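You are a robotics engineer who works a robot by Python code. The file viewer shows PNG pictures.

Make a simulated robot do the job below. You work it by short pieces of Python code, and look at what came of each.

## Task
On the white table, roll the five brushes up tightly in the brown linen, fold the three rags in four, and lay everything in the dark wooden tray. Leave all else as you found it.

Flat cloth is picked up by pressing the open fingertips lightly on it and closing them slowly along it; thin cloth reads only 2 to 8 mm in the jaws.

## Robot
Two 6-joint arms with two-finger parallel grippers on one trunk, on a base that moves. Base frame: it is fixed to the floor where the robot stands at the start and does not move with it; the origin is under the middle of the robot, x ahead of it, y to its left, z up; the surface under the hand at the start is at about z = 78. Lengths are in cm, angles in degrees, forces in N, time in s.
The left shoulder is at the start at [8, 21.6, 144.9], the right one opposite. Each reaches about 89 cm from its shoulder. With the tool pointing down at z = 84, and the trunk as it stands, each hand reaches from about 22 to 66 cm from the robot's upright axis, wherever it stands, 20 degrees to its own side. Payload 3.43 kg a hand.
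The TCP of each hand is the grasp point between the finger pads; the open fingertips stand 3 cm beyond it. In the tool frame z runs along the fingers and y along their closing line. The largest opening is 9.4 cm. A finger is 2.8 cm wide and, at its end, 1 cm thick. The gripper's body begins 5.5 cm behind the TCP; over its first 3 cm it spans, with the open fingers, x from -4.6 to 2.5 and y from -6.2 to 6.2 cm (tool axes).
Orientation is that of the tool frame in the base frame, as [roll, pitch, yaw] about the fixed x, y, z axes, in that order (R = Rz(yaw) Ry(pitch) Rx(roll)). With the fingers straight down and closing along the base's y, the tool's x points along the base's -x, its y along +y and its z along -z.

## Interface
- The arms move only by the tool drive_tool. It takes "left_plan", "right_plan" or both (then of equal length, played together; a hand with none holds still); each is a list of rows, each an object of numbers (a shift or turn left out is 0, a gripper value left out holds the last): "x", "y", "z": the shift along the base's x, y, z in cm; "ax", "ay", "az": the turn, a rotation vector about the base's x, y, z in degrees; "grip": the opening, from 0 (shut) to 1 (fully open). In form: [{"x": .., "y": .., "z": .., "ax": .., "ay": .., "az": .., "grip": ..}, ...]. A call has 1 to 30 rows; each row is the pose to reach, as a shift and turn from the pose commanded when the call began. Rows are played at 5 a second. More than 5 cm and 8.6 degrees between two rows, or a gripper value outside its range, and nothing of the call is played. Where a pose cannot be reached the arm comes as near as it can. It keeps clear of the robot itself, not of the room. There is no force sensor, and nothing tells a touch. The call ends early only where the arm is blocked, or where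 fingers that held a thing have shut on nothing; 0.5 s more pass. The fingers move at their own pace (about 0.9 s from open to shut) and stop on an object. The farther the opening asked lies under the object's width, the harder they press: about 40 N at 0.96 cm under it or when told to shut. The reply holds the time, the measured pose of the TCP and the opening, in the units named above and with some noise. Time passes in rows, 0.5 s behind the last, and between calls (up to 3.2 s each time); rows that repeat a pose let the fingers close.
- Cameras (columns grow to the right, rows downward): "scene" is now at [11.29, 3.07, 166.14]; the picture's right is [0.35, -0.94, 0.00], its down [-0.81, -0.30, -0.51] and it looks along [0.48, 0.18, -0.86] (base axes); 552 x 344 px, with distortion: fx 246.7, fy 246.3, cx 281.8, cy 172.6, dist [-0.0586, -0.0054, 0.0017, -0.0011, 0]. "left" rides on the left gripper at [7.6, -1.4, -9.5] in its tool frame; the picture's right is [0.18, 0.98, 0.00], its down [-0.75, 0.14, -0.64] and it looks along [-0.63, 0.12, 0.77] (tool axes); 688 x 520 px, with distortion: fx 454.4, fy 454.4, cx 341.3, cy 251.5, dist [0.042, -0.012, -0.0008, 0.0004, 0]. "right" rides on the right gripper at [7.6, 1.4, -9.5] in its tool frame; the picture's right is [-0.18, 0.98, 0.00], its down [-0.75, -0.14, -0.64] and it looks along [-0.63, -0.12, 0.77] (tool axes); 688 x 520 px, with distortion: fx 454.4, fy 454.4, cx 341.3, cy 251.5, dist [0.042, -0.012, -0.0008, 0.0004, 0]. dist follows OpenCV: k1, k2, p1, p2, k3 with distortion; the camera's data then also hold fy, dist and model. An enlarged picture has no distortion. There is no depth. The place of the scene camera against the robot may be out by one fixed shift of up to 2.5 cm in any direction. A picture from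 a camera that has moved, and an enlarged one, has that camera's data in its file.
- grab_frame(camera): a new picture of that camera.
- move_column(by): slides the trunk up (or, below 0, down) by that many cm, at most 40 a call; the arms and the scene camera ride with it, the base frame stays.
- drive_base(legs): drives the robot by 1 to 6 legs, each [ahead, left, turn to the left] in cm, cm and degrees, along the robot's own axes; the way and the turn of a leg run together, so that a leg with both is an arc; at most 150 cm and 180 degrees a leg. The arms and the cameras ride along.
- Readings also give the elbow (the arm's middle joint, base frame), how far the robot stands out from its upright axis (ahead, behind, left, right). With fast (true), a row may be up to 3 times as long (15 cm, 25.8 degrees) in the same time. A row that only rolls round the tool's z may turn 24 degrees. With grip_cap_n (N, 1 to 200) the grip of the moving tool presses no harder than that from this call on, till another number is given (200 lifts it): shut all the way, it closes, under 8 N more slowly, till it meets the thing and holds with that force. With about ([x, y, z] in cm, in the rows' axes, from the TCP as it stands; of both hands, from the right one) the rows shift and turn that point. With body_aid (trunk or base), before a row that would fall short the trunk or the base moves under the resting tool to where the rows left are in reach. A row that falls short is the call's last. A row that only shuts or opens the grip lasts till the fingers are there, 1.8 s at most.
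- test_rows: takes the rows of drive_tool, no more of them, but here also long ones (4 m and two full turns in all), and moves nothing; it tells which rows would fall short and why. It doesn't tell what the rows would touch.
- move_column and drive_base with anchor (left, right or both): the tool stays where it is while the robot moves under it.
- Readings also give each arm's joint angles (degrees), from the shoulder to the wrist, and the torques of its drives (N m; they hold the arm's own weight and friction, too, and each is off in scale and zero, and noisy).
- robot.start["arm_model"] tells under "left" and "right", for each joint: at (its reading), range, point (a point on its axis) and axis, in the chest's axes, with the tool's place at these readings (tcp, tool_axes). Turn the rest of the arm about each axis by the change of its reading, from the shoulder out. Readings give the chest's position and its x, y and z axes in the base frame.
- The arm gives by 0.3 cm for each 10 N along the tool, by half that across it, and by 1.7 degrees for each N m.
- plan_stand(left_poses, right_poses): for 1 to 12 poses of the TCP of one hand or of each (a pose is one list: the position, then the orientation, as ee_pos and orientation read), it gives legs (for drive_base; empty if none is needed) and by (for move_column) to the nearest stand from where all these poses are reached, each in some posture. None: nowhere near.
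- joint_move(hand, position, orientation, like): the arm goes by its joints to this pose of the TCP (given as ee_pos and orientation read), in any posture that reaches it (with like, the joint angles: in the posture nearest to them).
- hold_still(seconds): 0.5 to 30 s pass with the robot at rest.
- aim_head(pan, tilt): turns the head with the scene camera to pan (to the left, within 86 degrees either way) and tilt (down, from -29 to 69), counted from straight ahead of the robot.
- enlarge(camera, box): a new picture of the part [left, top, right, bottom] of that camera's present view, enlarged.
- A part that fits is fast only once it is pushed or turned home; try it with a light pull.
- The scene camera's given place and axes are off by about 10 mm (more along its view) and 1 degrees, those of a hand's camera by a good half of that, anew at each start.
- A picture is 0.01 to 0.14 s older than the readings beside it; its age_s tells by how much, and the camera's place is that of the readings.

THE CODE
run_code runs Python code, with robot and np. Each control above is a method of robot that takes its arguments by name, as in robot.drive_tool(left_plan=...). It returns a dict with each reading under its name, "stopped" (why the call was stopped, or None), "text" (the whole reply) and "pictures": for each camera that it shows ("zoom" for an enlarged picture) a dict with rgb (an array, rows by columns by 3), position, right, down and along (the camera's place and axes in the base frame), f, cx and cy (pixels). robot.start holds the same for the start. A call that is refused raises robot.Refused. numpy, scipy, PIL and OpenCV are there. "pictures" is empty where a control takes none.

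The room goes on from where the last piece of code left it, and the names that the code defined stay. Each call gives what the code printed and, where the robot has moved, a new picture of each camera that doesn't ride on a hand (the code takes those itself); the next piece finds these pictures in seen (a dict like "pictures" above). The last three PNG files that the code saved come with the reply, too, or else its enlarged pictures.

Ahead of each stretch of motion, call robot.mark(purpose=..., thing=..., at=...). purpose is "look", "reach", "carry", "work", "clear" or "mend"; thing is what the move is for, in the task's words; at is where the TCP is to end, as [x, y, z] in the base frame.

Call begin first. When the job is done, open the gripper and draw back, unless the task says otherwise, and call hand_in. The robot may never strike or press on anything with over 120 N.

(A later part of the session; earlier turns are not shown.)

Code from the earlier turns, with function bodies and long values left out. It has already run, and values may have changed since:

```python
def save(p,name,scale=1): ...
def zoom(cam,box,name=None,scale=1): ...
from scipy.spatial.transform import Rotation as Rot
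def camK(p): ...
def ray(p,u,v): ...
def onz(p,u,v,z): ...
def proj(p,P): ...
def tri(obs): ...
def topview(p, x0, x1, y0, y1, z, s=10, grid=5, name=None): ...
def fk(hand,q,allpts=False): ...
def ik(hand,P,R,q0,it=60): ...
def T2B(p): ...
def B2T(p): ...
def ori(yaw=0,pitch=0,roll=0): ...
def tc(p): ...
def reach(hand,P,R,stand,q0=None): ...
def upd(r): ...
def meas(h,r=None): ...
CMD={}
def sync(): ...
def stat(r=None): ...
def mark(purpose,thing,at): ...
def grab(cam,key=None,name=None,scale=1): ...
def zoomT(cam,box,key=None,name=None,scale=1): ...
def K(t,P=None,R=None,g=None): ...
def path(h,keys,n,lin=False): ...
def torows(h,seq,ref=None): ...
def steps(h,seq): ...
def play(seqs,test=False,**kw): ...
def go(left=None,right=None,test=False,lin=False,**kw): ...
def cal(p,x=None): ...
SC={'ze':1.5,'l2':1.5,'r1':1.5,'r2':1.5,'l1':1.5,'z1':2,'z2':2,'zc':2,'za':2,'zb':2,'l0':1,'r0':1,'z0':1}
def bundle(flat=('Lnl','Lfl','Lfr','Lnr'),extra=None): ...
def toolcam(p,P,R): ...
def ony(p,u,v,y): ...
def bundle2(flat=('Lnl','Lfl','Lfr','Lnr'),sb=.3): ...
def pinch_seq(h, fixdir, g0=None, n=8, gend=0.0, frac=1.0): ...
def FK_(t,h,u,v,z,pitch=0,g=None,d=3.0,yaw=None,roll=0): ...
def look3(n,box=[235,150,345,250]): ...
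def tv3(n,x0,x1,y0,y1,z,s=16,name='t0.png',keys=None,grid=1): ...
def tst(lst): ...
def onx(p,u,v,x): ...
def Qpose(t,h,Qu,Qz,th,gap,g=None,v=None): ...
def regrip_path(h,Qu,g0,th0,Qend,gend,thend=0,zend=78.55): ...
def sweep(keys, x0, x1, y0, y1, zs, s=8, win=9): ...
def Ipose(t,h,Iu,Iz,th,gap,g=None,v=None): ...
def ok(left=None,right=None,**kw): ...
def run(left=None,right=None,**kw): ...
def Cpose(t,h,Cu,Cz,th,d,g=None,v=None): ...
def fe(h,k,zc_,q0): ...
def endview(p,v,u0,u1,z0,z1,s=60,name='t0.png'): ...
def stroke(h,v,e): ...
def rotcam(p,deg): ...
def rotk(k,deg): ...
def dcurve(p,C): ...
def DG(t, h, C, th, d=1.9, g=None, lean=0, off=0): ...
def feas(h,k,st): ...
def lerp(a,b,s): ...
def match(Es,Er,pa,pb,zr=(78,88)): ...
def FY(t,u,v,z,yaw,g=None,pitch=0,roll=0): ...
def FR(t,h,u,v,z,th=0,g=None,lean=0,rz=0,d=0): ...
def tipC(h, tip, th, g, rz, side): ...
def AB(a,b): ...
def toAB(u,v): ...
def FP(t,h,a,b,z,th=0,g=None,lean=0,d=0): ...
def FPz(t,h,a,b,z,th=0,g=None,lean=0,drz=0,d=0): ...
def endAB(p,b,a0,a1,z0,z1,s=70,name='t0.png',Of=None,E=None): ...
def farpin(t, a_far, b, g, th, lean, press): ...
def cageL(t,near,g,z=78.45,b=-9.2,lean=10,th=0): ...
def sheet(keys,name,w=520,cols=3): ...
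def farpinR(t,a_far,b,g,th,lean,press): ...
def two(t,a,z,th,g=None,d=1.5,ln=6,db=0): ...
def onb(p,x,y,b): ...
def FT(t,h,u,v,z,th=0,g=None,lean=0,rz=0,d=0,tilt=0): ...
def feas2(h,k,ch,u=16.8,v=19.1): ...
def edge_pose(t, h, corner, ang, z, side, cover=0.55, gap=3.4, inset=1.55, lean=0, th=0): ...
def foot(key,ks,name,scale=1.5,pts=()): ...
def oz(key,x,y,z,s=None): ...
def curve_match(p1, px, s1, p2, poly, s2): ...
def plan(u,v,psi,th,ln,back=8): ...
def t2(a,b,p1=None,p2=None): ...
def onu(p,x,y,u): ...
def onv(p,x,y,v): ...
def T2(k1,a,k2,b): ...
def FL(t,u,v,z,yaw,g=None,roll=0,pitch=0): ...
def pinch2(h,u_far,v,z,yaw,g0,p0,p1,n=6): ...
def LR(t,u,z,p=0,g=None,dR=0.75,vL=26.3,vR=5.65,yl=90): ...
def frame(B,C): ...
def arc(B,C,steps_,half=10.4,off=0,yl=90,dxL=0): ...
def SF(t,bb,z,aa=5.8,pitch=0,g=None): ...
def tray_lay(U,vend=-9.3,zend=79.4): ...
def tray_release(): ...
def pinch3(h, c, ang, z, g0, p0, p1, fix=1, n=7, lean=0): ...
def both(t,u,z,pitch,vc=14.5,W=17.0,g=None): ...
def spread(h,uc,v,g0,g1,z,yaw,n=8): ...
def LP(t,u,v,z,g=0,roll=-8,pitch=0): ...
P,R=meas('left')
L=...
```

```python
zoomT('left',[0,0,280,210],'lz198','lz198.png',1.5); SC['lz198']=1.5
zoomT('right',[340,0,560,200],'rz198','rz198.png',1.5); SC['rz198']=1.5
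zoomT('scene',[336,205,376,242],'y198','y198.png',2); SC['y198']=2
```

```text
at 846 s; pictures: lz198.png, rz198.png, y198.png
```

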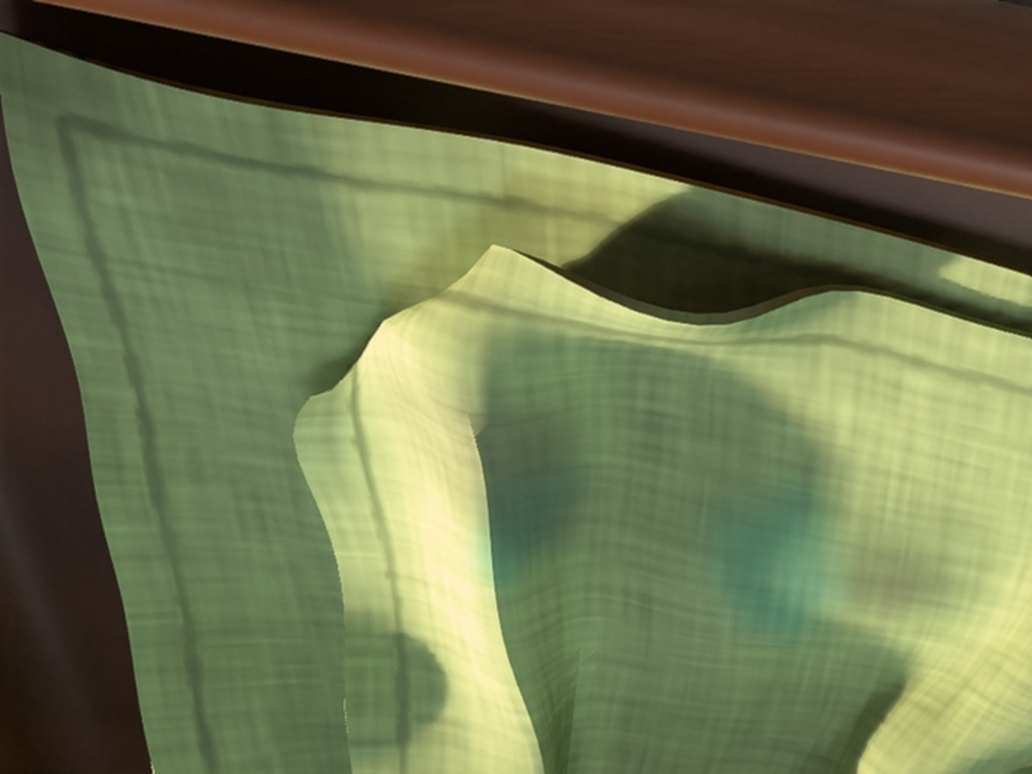

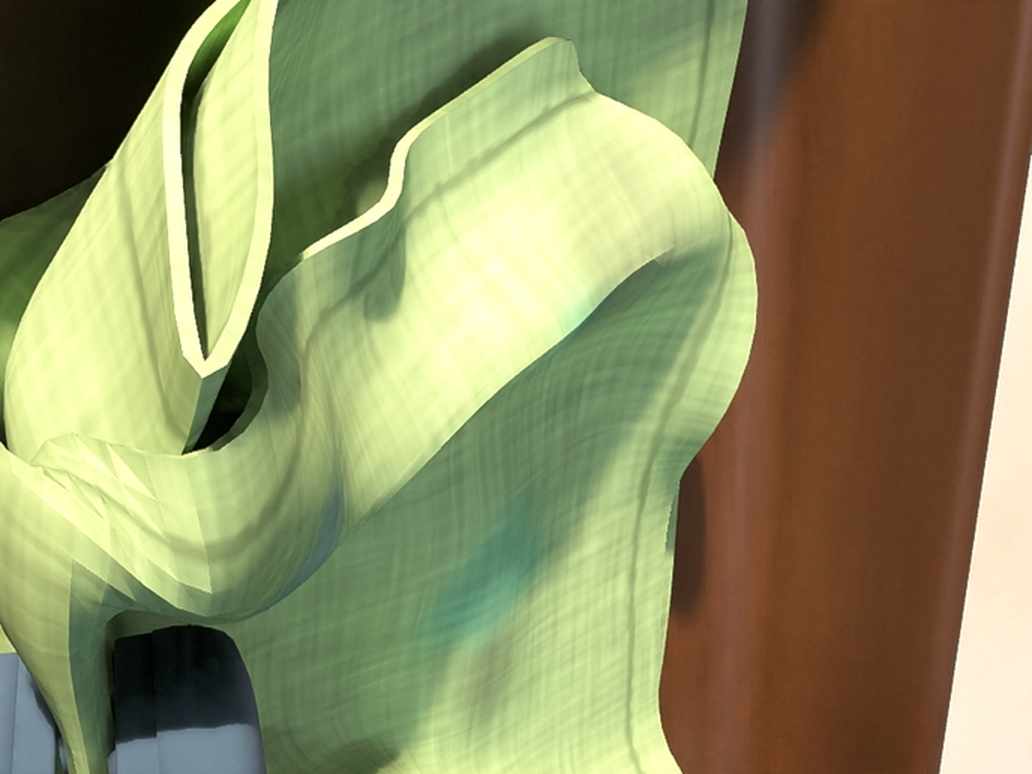

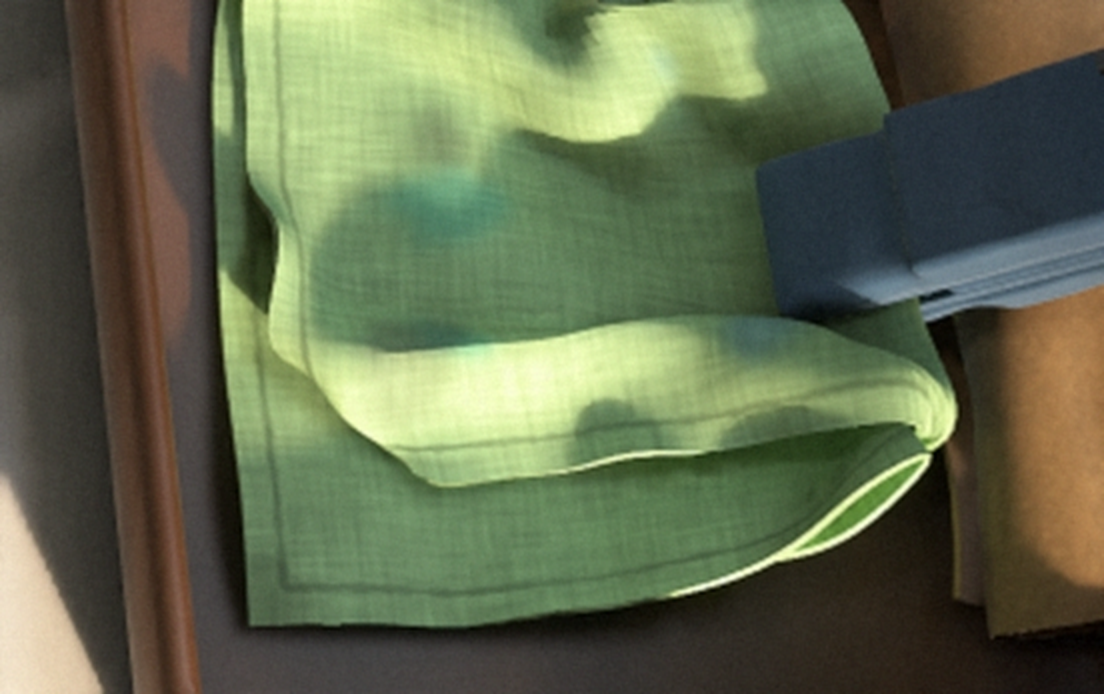

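```python
print('P1',T2('lz198',(298,420),'y198',(440,487)),T2('rz198',(560,40),'y198',(440,487)),T2('lz198',(298,420),'rz198',(560,40)))
print('P2',T2('lz198',(493,247),'y198',(272,345)))
print('crest',T2('lz198',(478,430),'rz198',(665,252)),T2('lz198',(500,575),'rz198',(578,328)))
print('hem at fold',T2('lz198',(358,362),'rz198',(590,92)),T2('lz198',(358,362),'y198',(390,452)))
print('side hem at fold',T2('lz198',(437,295),'y198',(315,380)))
print('arch',curve_match(cal('lz198'),(700,320),1.5,cal('y198'),[(272,345),(272,290),(278,235),(255,185),(247,150)],2))
print('B',T2('lz198',(2,35),'y198',(248,626)), oz('y198',248,626,79.0))
print('far top',T2('l198',(510,178),'z198',(427,239)),'far bot',T2('l198',(545,211),'z198',(452,225)))
```

```text
P1 (array([51.37, -3.31, 79.45]), [0.05, 0.05]) (array([51.39, -3.25, 79.53]), [0.07, 0.07]) (array([51.45, -3.28, 79.57]), [0.0, 0.0])
P2 (array([53.87, -0.59, 79.8 ]), [0.09, 0.09])
crest (array([53.6 , -2.54, 80.21]), [0.04, 0.04]) (array([53.69, -4.2 , 80.47]), [0.05, 0.05])
hem at fold (array([52.12, -2.56, 79.35]), [0.0, 0.0]) (array([52.06, -2.56, 79.26]), [0.06, 0.06])
side hem at fold (array([53.23, -1.27, 79.75]), [0.07, 0.07])
arch (array([56.25, -0.22, 81.22]), np.float64(0.0), array([256.77, 188.85]))
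B (array([49.1 ,  0.14, 78.8 ]), [0.13, 0.13]) [49.01  0.31 79.  ]
far top (array([61.53, -0.84, 80.31]), [0.05, 0.05]) far bot (array([62.8 , -2.42, 79.  ]), [0.09, 0.09])
at 846 s; pictures: none, as the robot has not moved
```

```python
uc0=58.45; vv=-2.1
L=[LP(4,uc0,vv,82.8,g=3.6,roll=-3),LP(7,uc0,vv,80,g=3.6,roll=-2),LP(10,uc0,vv,78.66,g=3.6,roll=-2)]
mark('work','green rag',L[-1]['P'])
print(feas2('left',L[-1],138.9))
if run(L,None):
    seq=[]; gs=np.linspace(3.6,6.2,7)
    for i in range(1,8):
        k=LP(0,uc0-(gs[i-1]-3.6)/2,vv,78.66+1e-3*i,roll=-2); seq.append((k['P'],k['R'],gs[min(i,6)]))
    play({'left':seq}); stat()
    run([LP(3,uc0-1.3,vv,81,g=6.2,roll=-3),LP(7,58,-0.5,85.5,g=6.2,roll=-6)],None)
look3(199,[300,170,410,260])
```

```text
(array([-51,  33,   0,  48,   1, -80, -39]), np.float64(0.0))
left [57.2  -2.11 81.96] zax [ 0.   -0.04 -1.  ] xax [-0.    1.   -0.04] gap 6.18 q [-52  31   0  52   1 -82 -38] tq [-0.43, 14.17, 0.29, 7.23, 0.08, -0.12, -0.04]
right [ 55.41 -12.05  82.51] zax [ 0.    0.64 -0.77] xax [-1.  0. -0.] gap 0.32 q [  37    4    0   84   34 -111  -31] tq [0.49, 8.56, -0.82, 5.77, 0.68, -0.4, 0.04]
t 850.2 stopped None chest [ 16.78  19.11 138.92] [12.09, 22.26, 12.7]
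at 852 s; pictures: scene, l199.png, r199.png, z199.png
```

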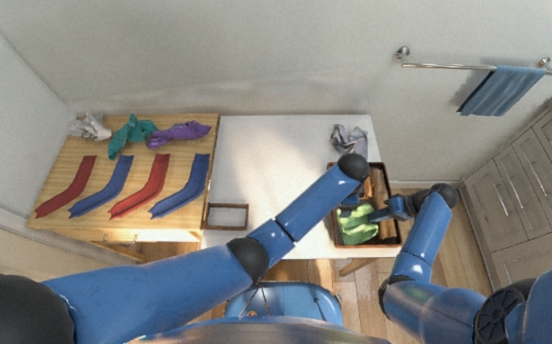

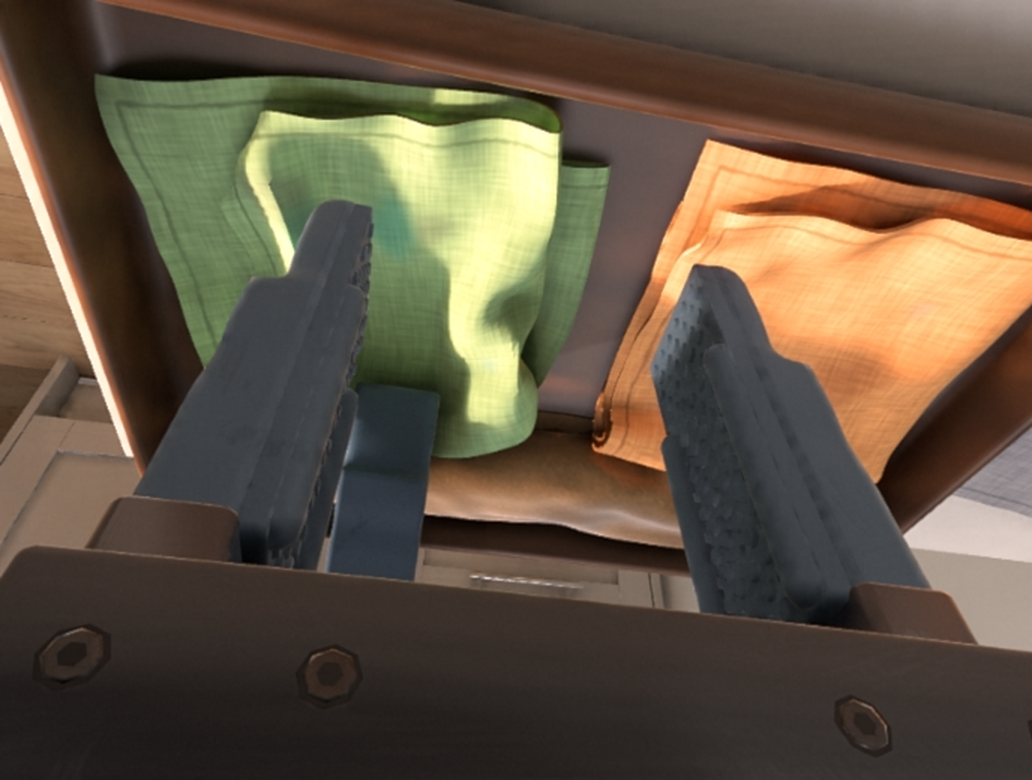

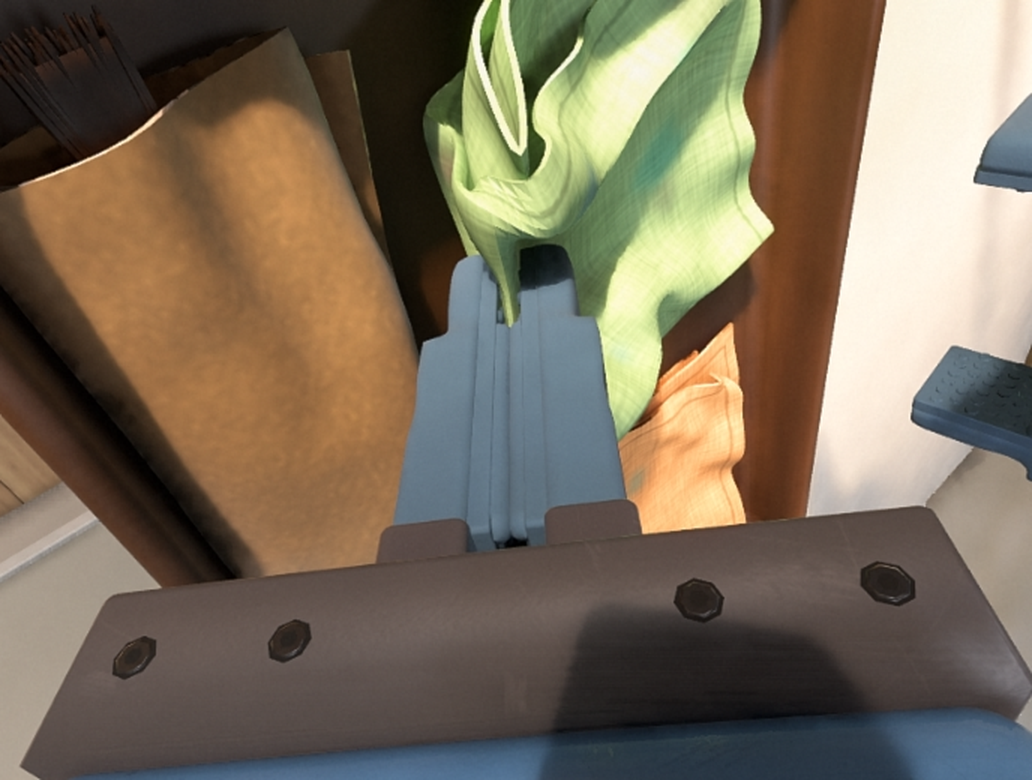

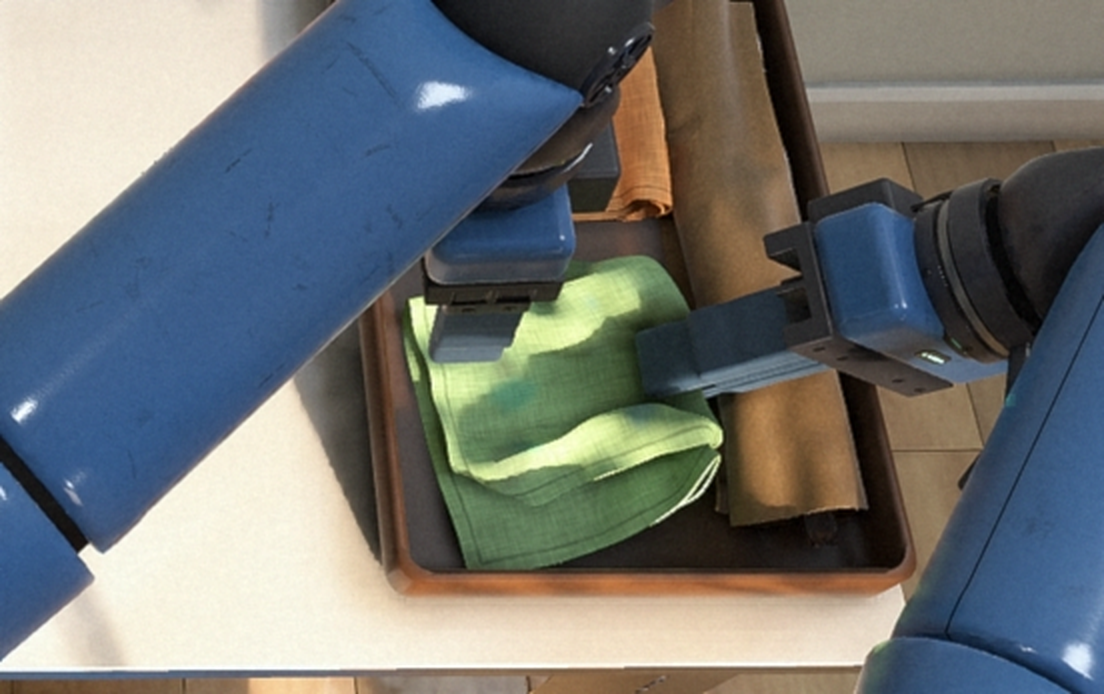

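```python
def FH(t,u,v,z,head,pitch,spin=0,g=None,roll=0):
    R=Rot.from_euler('z',head,degrees=True).as_matrix()@ori(spin,pitch,roll)
    return K(t,np.array([u,v,z],float)-3*R[:,2],R,g)
print(robot.start['arm_model']['left'] if False else '')
for head in [-20,-35,-50]:
    a=np.array([np.cos(np.radians(head)),np.sin(np.radians(head))])
    for (u,v,z) in [(68,10,96),(72,10,95)]:
        out=[feas2('right',FH(0,u,v,z,head,p),138.9) for p in (0,8)]
        for d in (12,1):
            q=np.array([u,v])-a*d
            out.append(feas2('left',FH(0,q[0],q[1],z-6,head,78),138.9))
        print(head,(u,v,z),out)
```

```text
-20 (68, 10, 96) [(array([ -16,   20,    0,  101,    0, -115,   36]), np.float64(3.27)), (array([ -19,   16,    0,  107,   -6, -115,   36]), np.float64(0.74)), (array([-61, -21,   0, 101, -82, -40,  90]), np.float64(0.0)), (array([-47,  -7,   0,  90, -78, -27,  82]), np.float64(0.0))]
-20 (72, 10, 95) [(array([ -15,   25,    0,   91,    0, -115,   35]), np.float64(0.72)), (array([ -17,   21,    0,   97,   -5, -112,   35]), np.float64(0.0)), (array([-52, -17,   0,  97, -84, -32,  90]), np.float64(0.0)), (array([-42,  -2,   0,  83, -81, -22,  85]), np.float64(0.0))]
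-35 (68, 10, 96) [(array([ -16,   20,    0,  101,    0, -115,   51]), np.float64(3.27)), (array([ -19,   17,    0,  105,   -7, -115,   51]), np.float64(1.3)), (array([-36, -26,   0, 105, -48,  -1,  48]), np.float64(0.01)), (array([-36,  -9,   0,  92,  -7,  -5,   7]), np.float64(0.0))]
-35 (72, 10, 95) [(array([ -15,   25,    0,   91,    0, -115,   50]), np.float64(0.72)), (array([ -18,   22,    0,   96,   -7, -113,   50]), np.float64(0.0)), (array([-30, -20,   0,  99,  79,  -5, -81]), np.float64(0.0)), (array([-32,  -3,   0,  84,  49,  -5, -49]), np.float64(0.0))]
-50 (68, 10, 96) [(array([ -16,   20,    0,  101,    0, -115,   66]), np.float64(3.27)), (array([ -20,   18,    0,  104,   -9, -115,   66]), np.float64(1.97)), (array([-11, -21,   0, 102,  83, -39, -90]), np.float64(0.0)), (array([-24,  -7,   0,  90,  77, -26, -82]), np.float64(0.0))]
-50 (72, 10, 95) [(array([ -15,   25,    0,   91,    0, -115,   65]), np.float64(0.72)), (array([ -18,   23,    0,   94,   -8, -114,   65]), np.float64(0.0)), (array([ -9, -15,   0,  95,  83, -40, -91]), np.float64(0.0)), (array([-21,  -1,   0,  81,  82, -28, -87]), np.float64(0.0))]
at 852 s; pictures: none, as the robot has not moved
```

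```python
HD=-25; aH=np.array([np.cos(np.radians(HD)),np.sin(np.radians(HD))]); bH=np.array([-aH[1],aH[0]])
RP=np.array([72,9.0]); q=RP-aH*12+bH*1.5
L=[FH(5,57,9,88,0,10,spin=-68,g=4.5),FH(11,57.5,16,88.5,-12,35,spin=-32,g=3),FH(18,q[0],q[1],88,HD,60,g=2.4)]
Rr=[K(4),FH(9,56.5,-7,85,0,0,roll=28),FH(14,61,-1.5,92,-8,4,roll=20),FH(21,RP[0],RP[1],93.5,HD,4,roll=18)]
print(feas2('left',L[-1],138.9),feas2('right',Rr[-1],138.9),feas2('right',Rr[-2],138.9))
k=FH(0,*(RP-aH*2+bH),87,HD,60); print(feas2('left',k,138.9))
print(ok(L,Rr))
```

```text
(array([-42, -17,   0, 107, -26, -35,  31]), np.float64(0.0)) (array([  -7,   15,    0,  101,   13, -103,   36]), np.float64(0.01)) (array([  11,    1,    0,  116,   22, -113,    5]), np.float64(0.0))
(array([-38,  -1,   0,  91, -21, -32,  25]), np.float64(0.0))
True
at 852 s; pictures: scene
```

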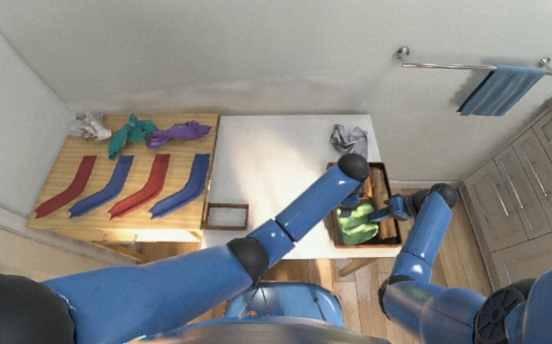

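```python
L=[FH(5,57,9,88,0,10,spin=-68,g=4.5),FH(11,56.5,18,88.5,-12,35,spin=-32,g=3),FH(17,58,18,88.2,-22,56,spin=-4,g=2.4),FH(23,q[0],q[1],88,HD,60,g=2.4)]
Rr=[K(3),FH(8,56,-6.5,85,0,0,roll=28),FH(13,57,-1,92,0,9,roll=18),FH(17,63.5,5,93.5,-10,9,roll=18),FH(23,RP[0],RP[1],93.5,HD,4,roll=18)]
mark('mend','green rag',Rr[-1]['P'])
run(L,Rr); stat()
look3(200,[260,130,365,215])
```

```text
left [59.42 16.5  89.58] zax [ 0.79 -0.37 -0.5 ] xax [-0.45  0.21 -0.87] gap 2.48 q [-42 -17   0 107 -27 -34  31] tq [-0.6, 4.57, 0.48, 9.34, -0.33, 1.15, 0.05]
right [71.44  8.36 96.38] zax [ 0.19  0.25 -0.95] xax [-0.9   0.42 -0.07] gap 0.32 q [  -8   15    0  101   13 -103   37] tq [0.8, 12.13, -0.86, 6.44, 0.34, 0.33, 0.05]
t 857.0 stopped None chest [ 16.79  19.12 138.92] [12.09, 22.26, 12.7]
at 858 s; pictures: scene, l200.png, r200.png, z200.png
```

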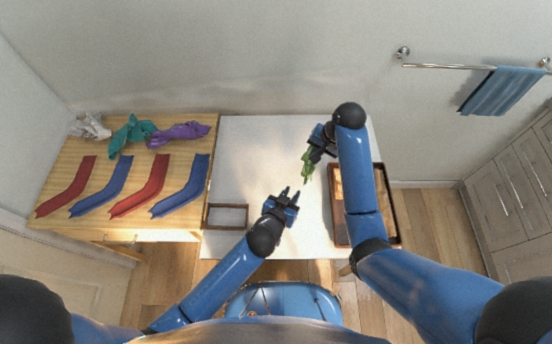

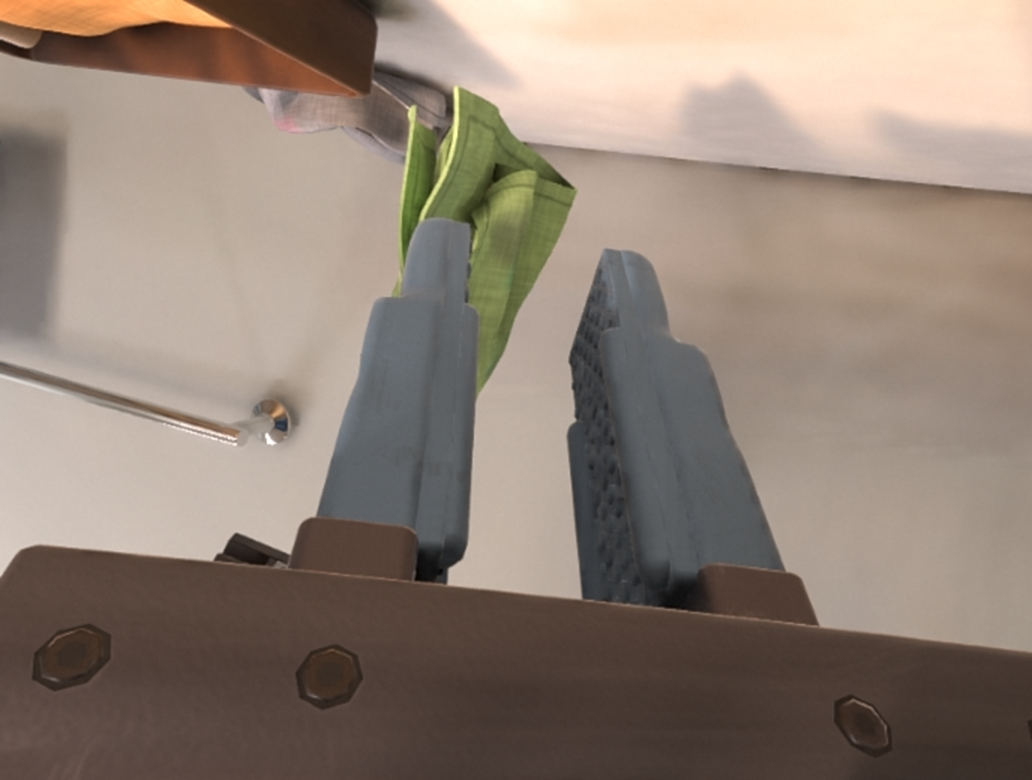

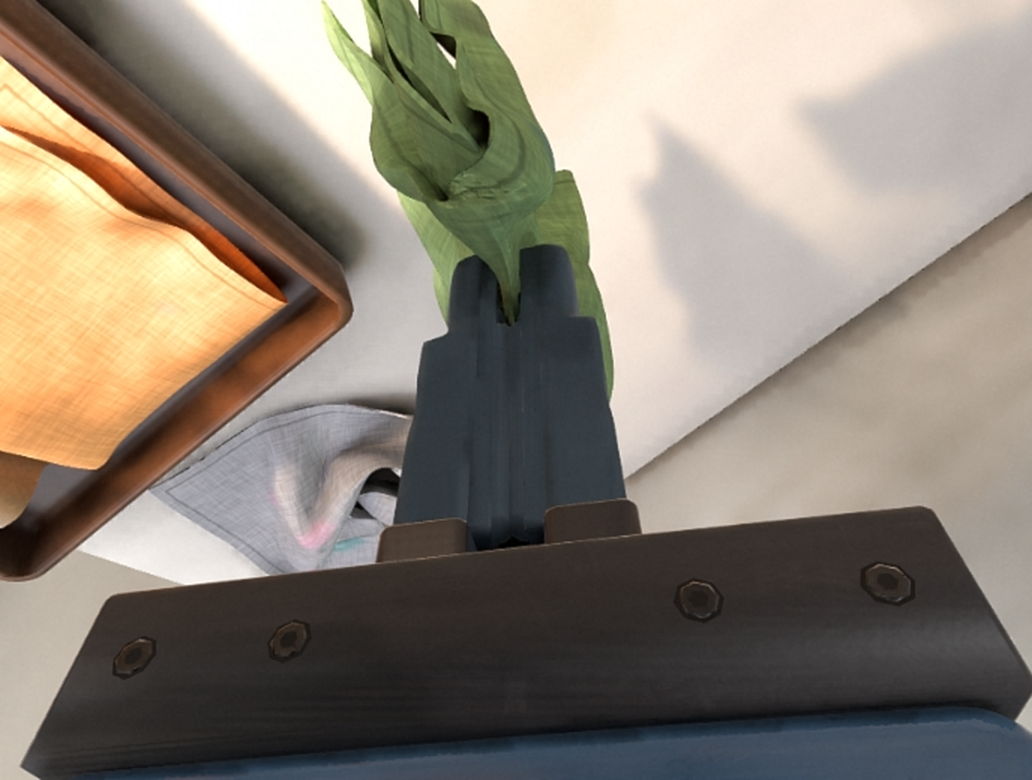

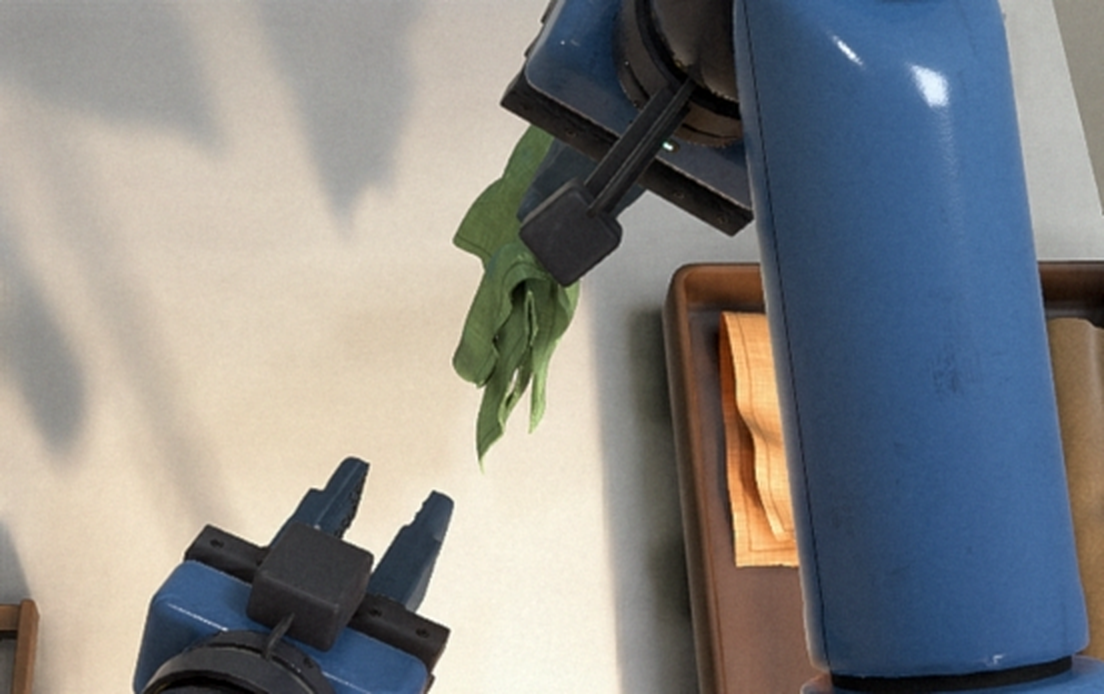

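```python
zoomT('left',[245,45,405,205],'lz200','lz200.png',1.5); SC['lz200']=1.5
zoomT('right',[195,0,405,170],'rz200','rz200.png',1.5); SC['rz200']=1.5
zoomT('scene',[292,152,328,186],'y200','y200.png',2); SC['y200']=2
```

```text
at 858 s; pictures: lz200.png, rz200.png, y200.png
```

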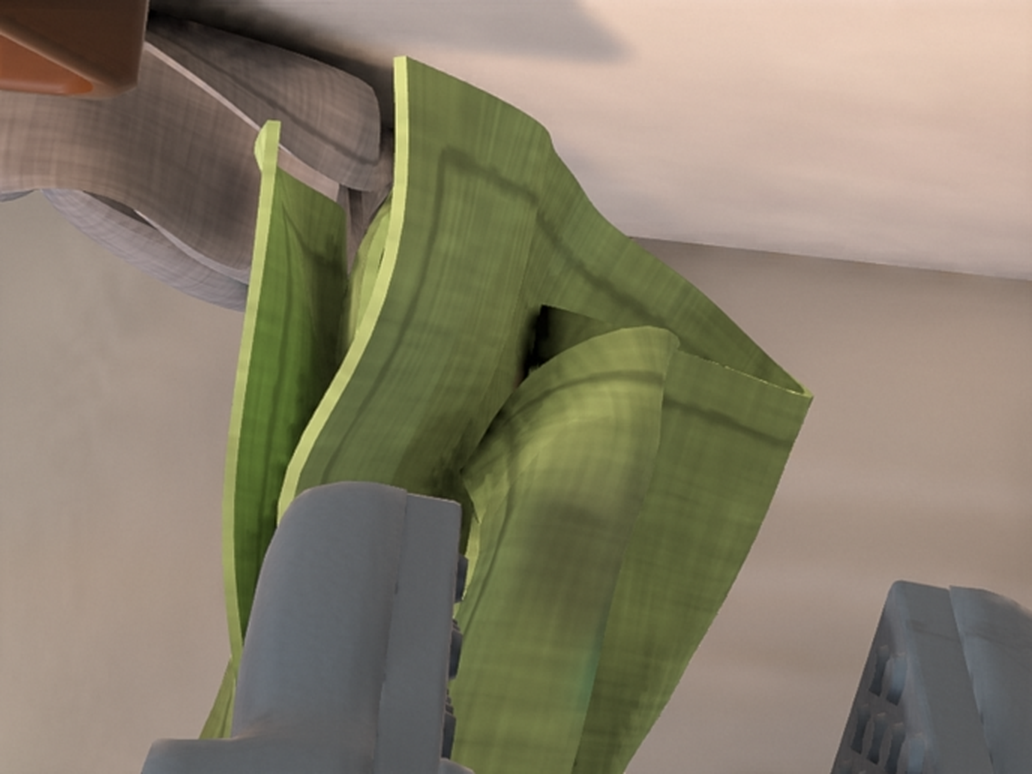

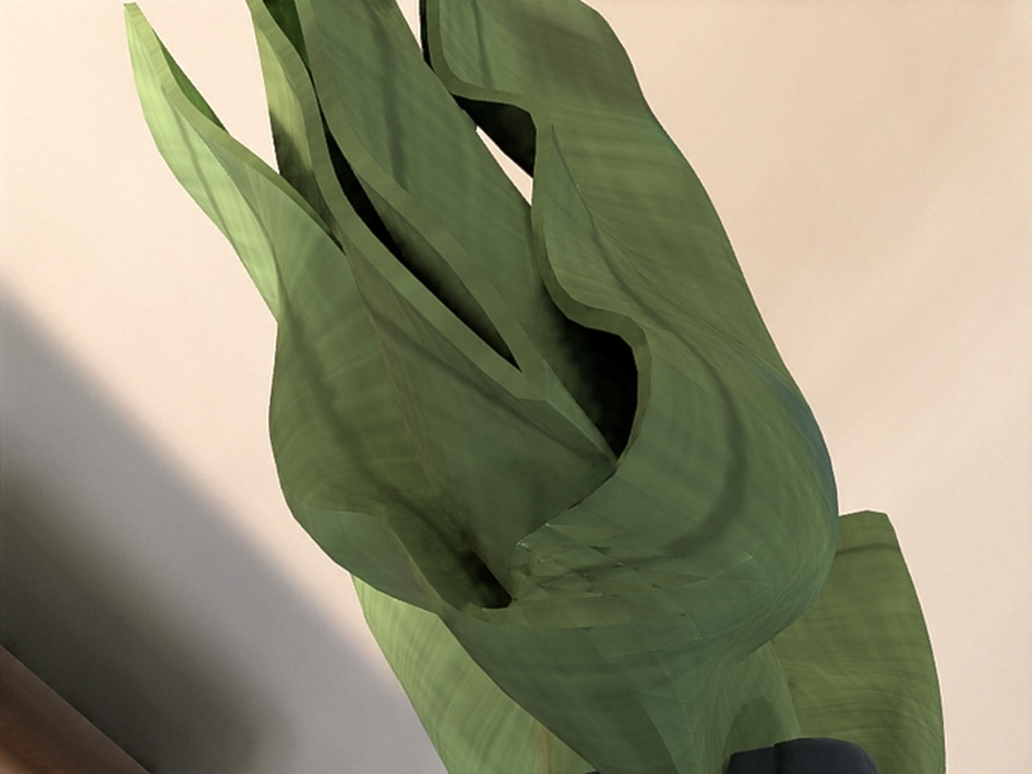

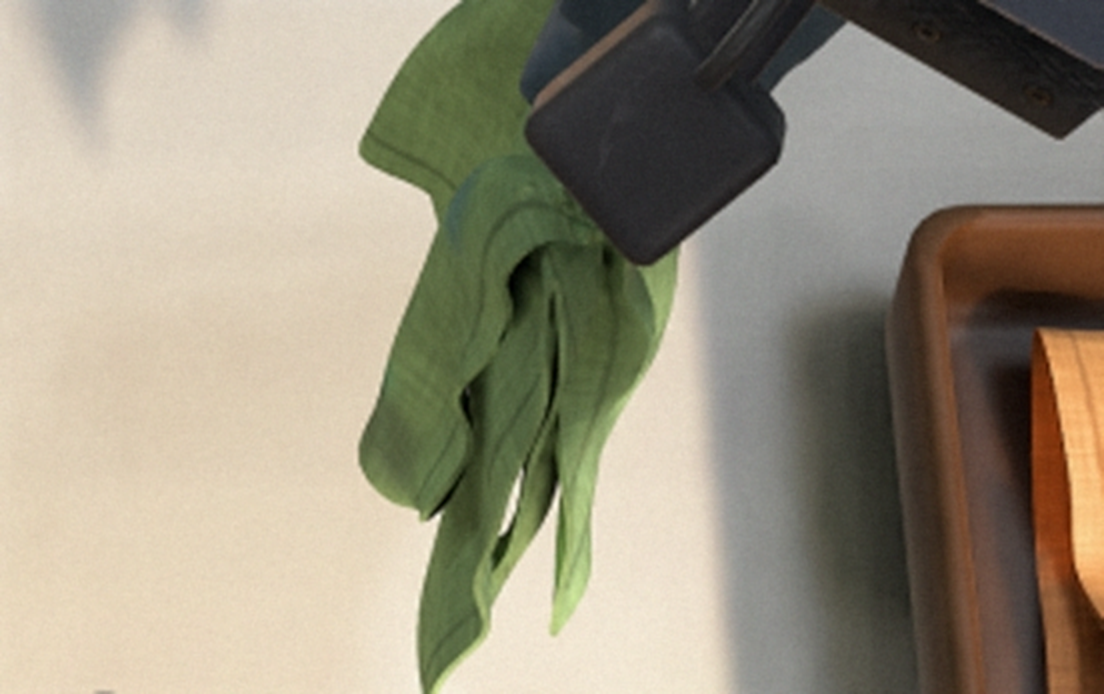

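```python
def loc(X): 
    X=np.array(X); return np.round([(X[:2]-RP)@aH,(X[:2]-RP)@bH,X[2]],2)
def T2l(*a):
    X,e=T2(*a); return loc(X),e
print('B',T2l('lz200',(400,58),'z200',(482,470)))
print('C',T2l('lz200',(272,122),'y200',(555,635)),T2l('rz200',(128,5),'y200',(555,635)))
print('far corner',T2l('lz200',(810,397),'y200',(360,155)),T2l('rz200',(885,513),'y200',(360,155)))
print('P1',T2l('lz200',(462,475),'y200',(425,518)),T2l('r200',(418,0),'y200',(425,518)))
hem=[(425,518),(455,485),(470,445),(460,410),(465,385),(495,350),(508,310),(510,270),(545,245)]
for px in [(425,5),(435,70),(455,92),(525,102),(535,200),(545,275),(570,312),(632,330),(640,400),(615,470)]:
    X,e,qq=curve_match(cal('rz200'),px,1.5,cal('y200'),hem,2); print('hem',px,loc(X),e,qq.round())
edge2=[(428,697),(485,635),(478,590),(500,540),(515,470),(545,410),(553,350),(550,295)]
for px in [(305,5),(325,110),(370,190),(450,270),(520,370)]:
    X,e,qq=curve_match(cal('rz200'),px,1.5,cal('y200'),edge2,2); print('edge2',px,loc(X),e,qq.round())
for px in [(400,150),(385,280),(340,390),(290,480)]:
    X,e,qq=curve_match(cal('lz200'),px,1.5,cal('y200'),edge2,2); print('edge2 l',px,loc(X),e,qq.round())
out=[(425,518),(390,500),(362,470),(362,440),(385,380)]
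for px in [(520,385),(600,335),(675,340)]:
    X,e,qq=curve_match(cal('lz200'),px,1.5,cal('y200'),out,2); print('out l',px,loc(X),e,qq.round())
P,R=CMD['left']; print('left tip',loc(P+3*R[:,2]))
```

```text
B (array([-7.14, -0.61, 83.47]), [0.08, 0.08])
C (array([-4.82, -1.77, 83.71]), [0.01, 0.01]) (array([-4.45, -1.7 , 82.98]), [0.01, 0.01])
far corner (array([ 2.09,  4.73, 84.5 ]), [0.05, 0.05]) (array([ 2.38,  4.87, 84.08]), [0.04, 0.04])
P1 (array([-5.13,  0.52, 86.49]), [0.17, 0.17]) (array([-4.28,  0.83, 84.83]), [0.1, 0.1])
hem (425, 5) [-4.96  0.31 87.68] 0.01 [455. 484.]
hem (435, 70) [-3.93  0.59 85.65] 0.0 [454. 486.]
hem (455, 92) [-4.3   0.37 87.69] 0.0 [468. 450.]
hem (525, 102) [-4.72  0.49 89.82] 0.0 [461. 404.]
hem (535, 200) [-3.27  0.87 87.54] 0.0 [463. 393.]
hem (545, 275) [-3.43  0.42 89.61] 0.0 [496. 348.]
hem (570, 312) [-3.57  0.31 90.8 ] 0.0 [505. 320.]
hem (632, 330) [-4.42  0.13 93.47] 0.0 [509. 280.]
hem (640, 400) [-5.05 -0.45 95.84] 0.0 [543. 246.]
hem (615, 470) [-2.64  0.27 91.47] 0.0 [533. 253.]
edge2 (305, 5) [-5.25 -0.65 87.93] 0.0 [506. 513.]
edge2 (325, 110) [ 1.13  1.53 67.96] 0.0 [441. 683.]
edge2 (370, 190) [-2.58 -0.05 84.  ] 0.0 [512. 483.]
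edge2 (450, 270) [-4.95 -0.82 93.17] 0.0 [552. 340.]
edge2 (520, 370) [-4.1  -0.48 92.79] 0.0 [550. 301.]
edge2 l (400, 150) [-5.84 -0.6  83.91] 0.0 [469. 652.]
edge2 l (385, 280) [-7.06 -0.56 85.14] 0.0 [444. 680.]
edge2 l (340, 390) [-7.11 -0.79 86.05] 0.0 [460. 662.]
edge2 l (290, 480) [-6.87 -1.08 86.82] 0.03 [485. 635.]
out l (520, 385) [-4.64  0.8  85.55] 0.02 [425. 518.]
out l (600, 335) [-4.26  1.47 84.94] 0.0 [395. 503.]
out l (675, 340) [-3.87  2.22 84.82] 0.0 [363. 471.]
left tip [-12.    1.5  88. ]
at 858 s; pictures: none, as the robot has not moved
```

```python
def LH(t,a,b,z,g,pitch=75):
    q=RP+aH*a+bH*b; return FH(t,q[0],q[1],z,HD,pitch,g=g)
L=[LH(4,-9,2.4,89,3.4,70),LH(8,-5.9,2.4,89.1,3.4),LH(12,-5.6,1.2,89.1,3.4)]
print(feas2('left',L[-1],138.9),feas2('left',LH(0,-1.5,1.2,89,3.4),138.9))
mark('mend','green rag',L[-1]['P'])
run(L,None); stat()
look3(201,[280,142,340,196])
```

```text
(array([-40,  -9,   0,  93, -59, -17,  62]), np.float64(0.0)) (array([-38,  -3,   0,  86, -57, -15,  59]), np.float64(0.0))
left [64.78 13.65 90.01] zax [ 0.88 -0.41 -0.26] xax [-0.23  0.11 -0.97] gap 3.38 q [-40  -9   0  93 -59 -17  61] tq [-0.74, 6.06, 0.57, 9.6, -0.19, 0.6, -0.04]
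right [71.44  8.33 96.4 ] zax [ 0.19  0.25 -0.95] xax [-0.9   0.42 -0.07] gap 0.32 q [  -7   15    0  102   13 -103   36] tq [0.49, 12.23, -0.9, 6.18, 0.24, 0.23, 0.1]
t 860.8 stopped None chest [ 16.8   19.11 138.92] [12.09, 22.26, 12.7]
at 861 s; pictures: scene, l201.png, r201.png, z201.png
```

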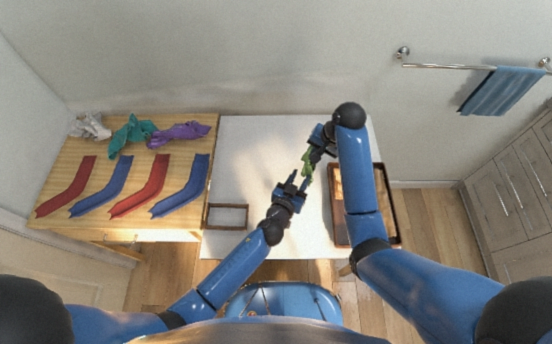

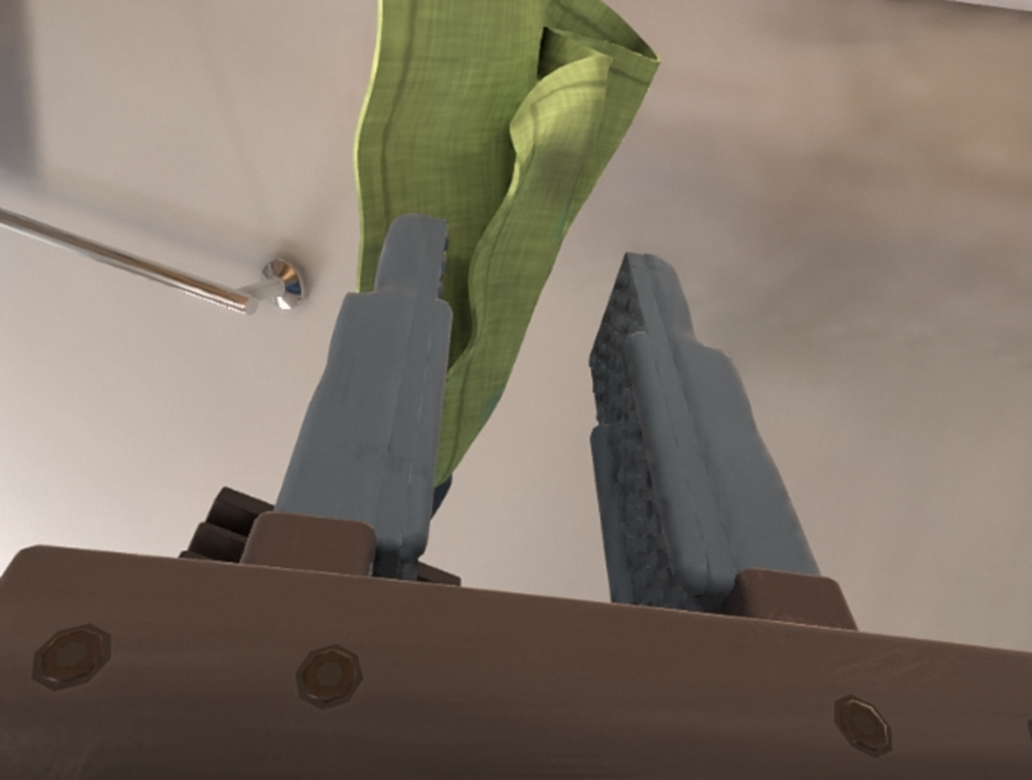

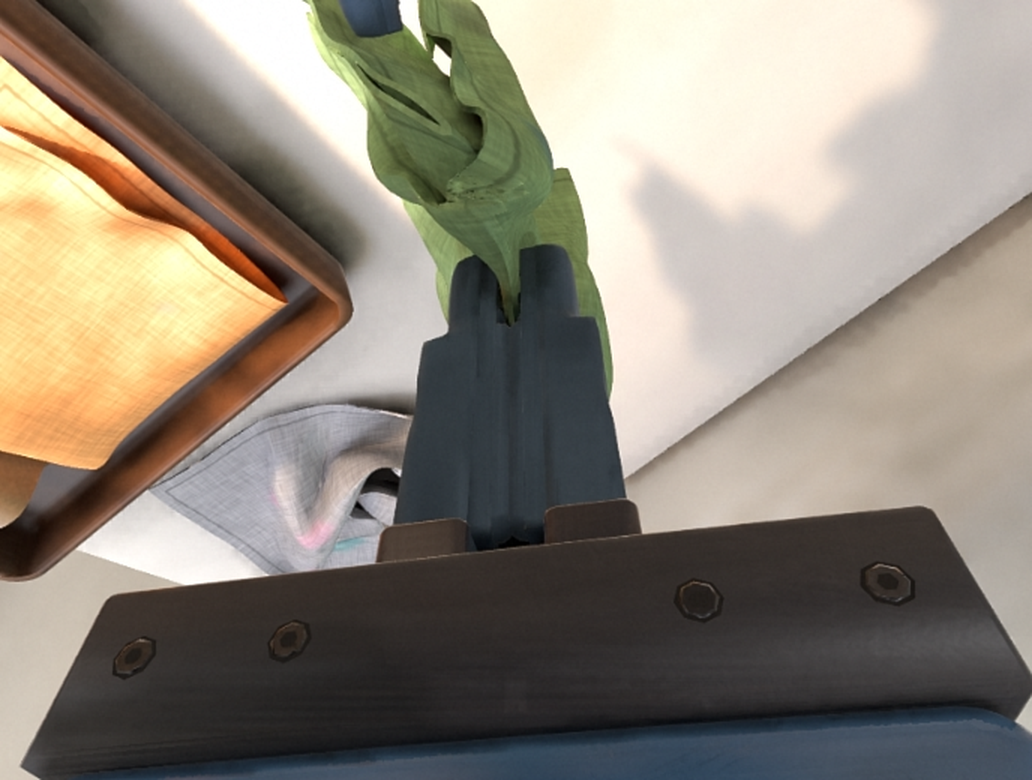

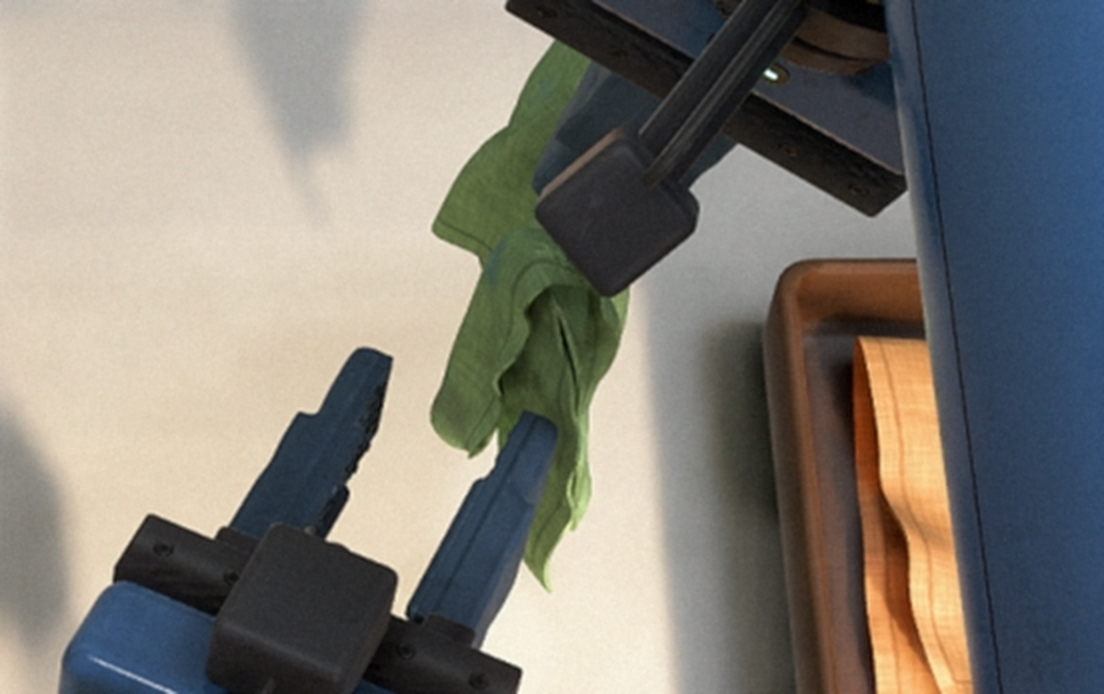

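```python
L=[LH(4,-3.9,1.5,89.1,3.4),LH(8,-2.0,2.1,89.1,3.4)]
run(L,None); stat()
look3(202,[280,142,340,196])
```

```text
left [68.41 12.95 90.01] zax [ 0.88 -0.41 -0.26] xax [-0.23  0.11 -0.97] gap 3.38 q [-37  -4   0  88 -53 -15  55] tq [0.03, 8.55, 0.48, 9.09, -0.25, 0.94, 0.05]
right [71.44  8.33 96.4 ] zax [ 0.19  0.25 -0.95] xax [-0.9   0.42 -0.07] gap 0.32 q [  -7   15    0  102   13 -103   36] tq [0.42, 12.32, -0.8, 6.1, 0.29, 0.2, 0.08]
t 863.0 stopped None chest [ 16.79  19.11 138.92] [12.09, 22.26, 12.7]
at 863 s; pictures: scene, l202.png, r202.png, z202.png
```

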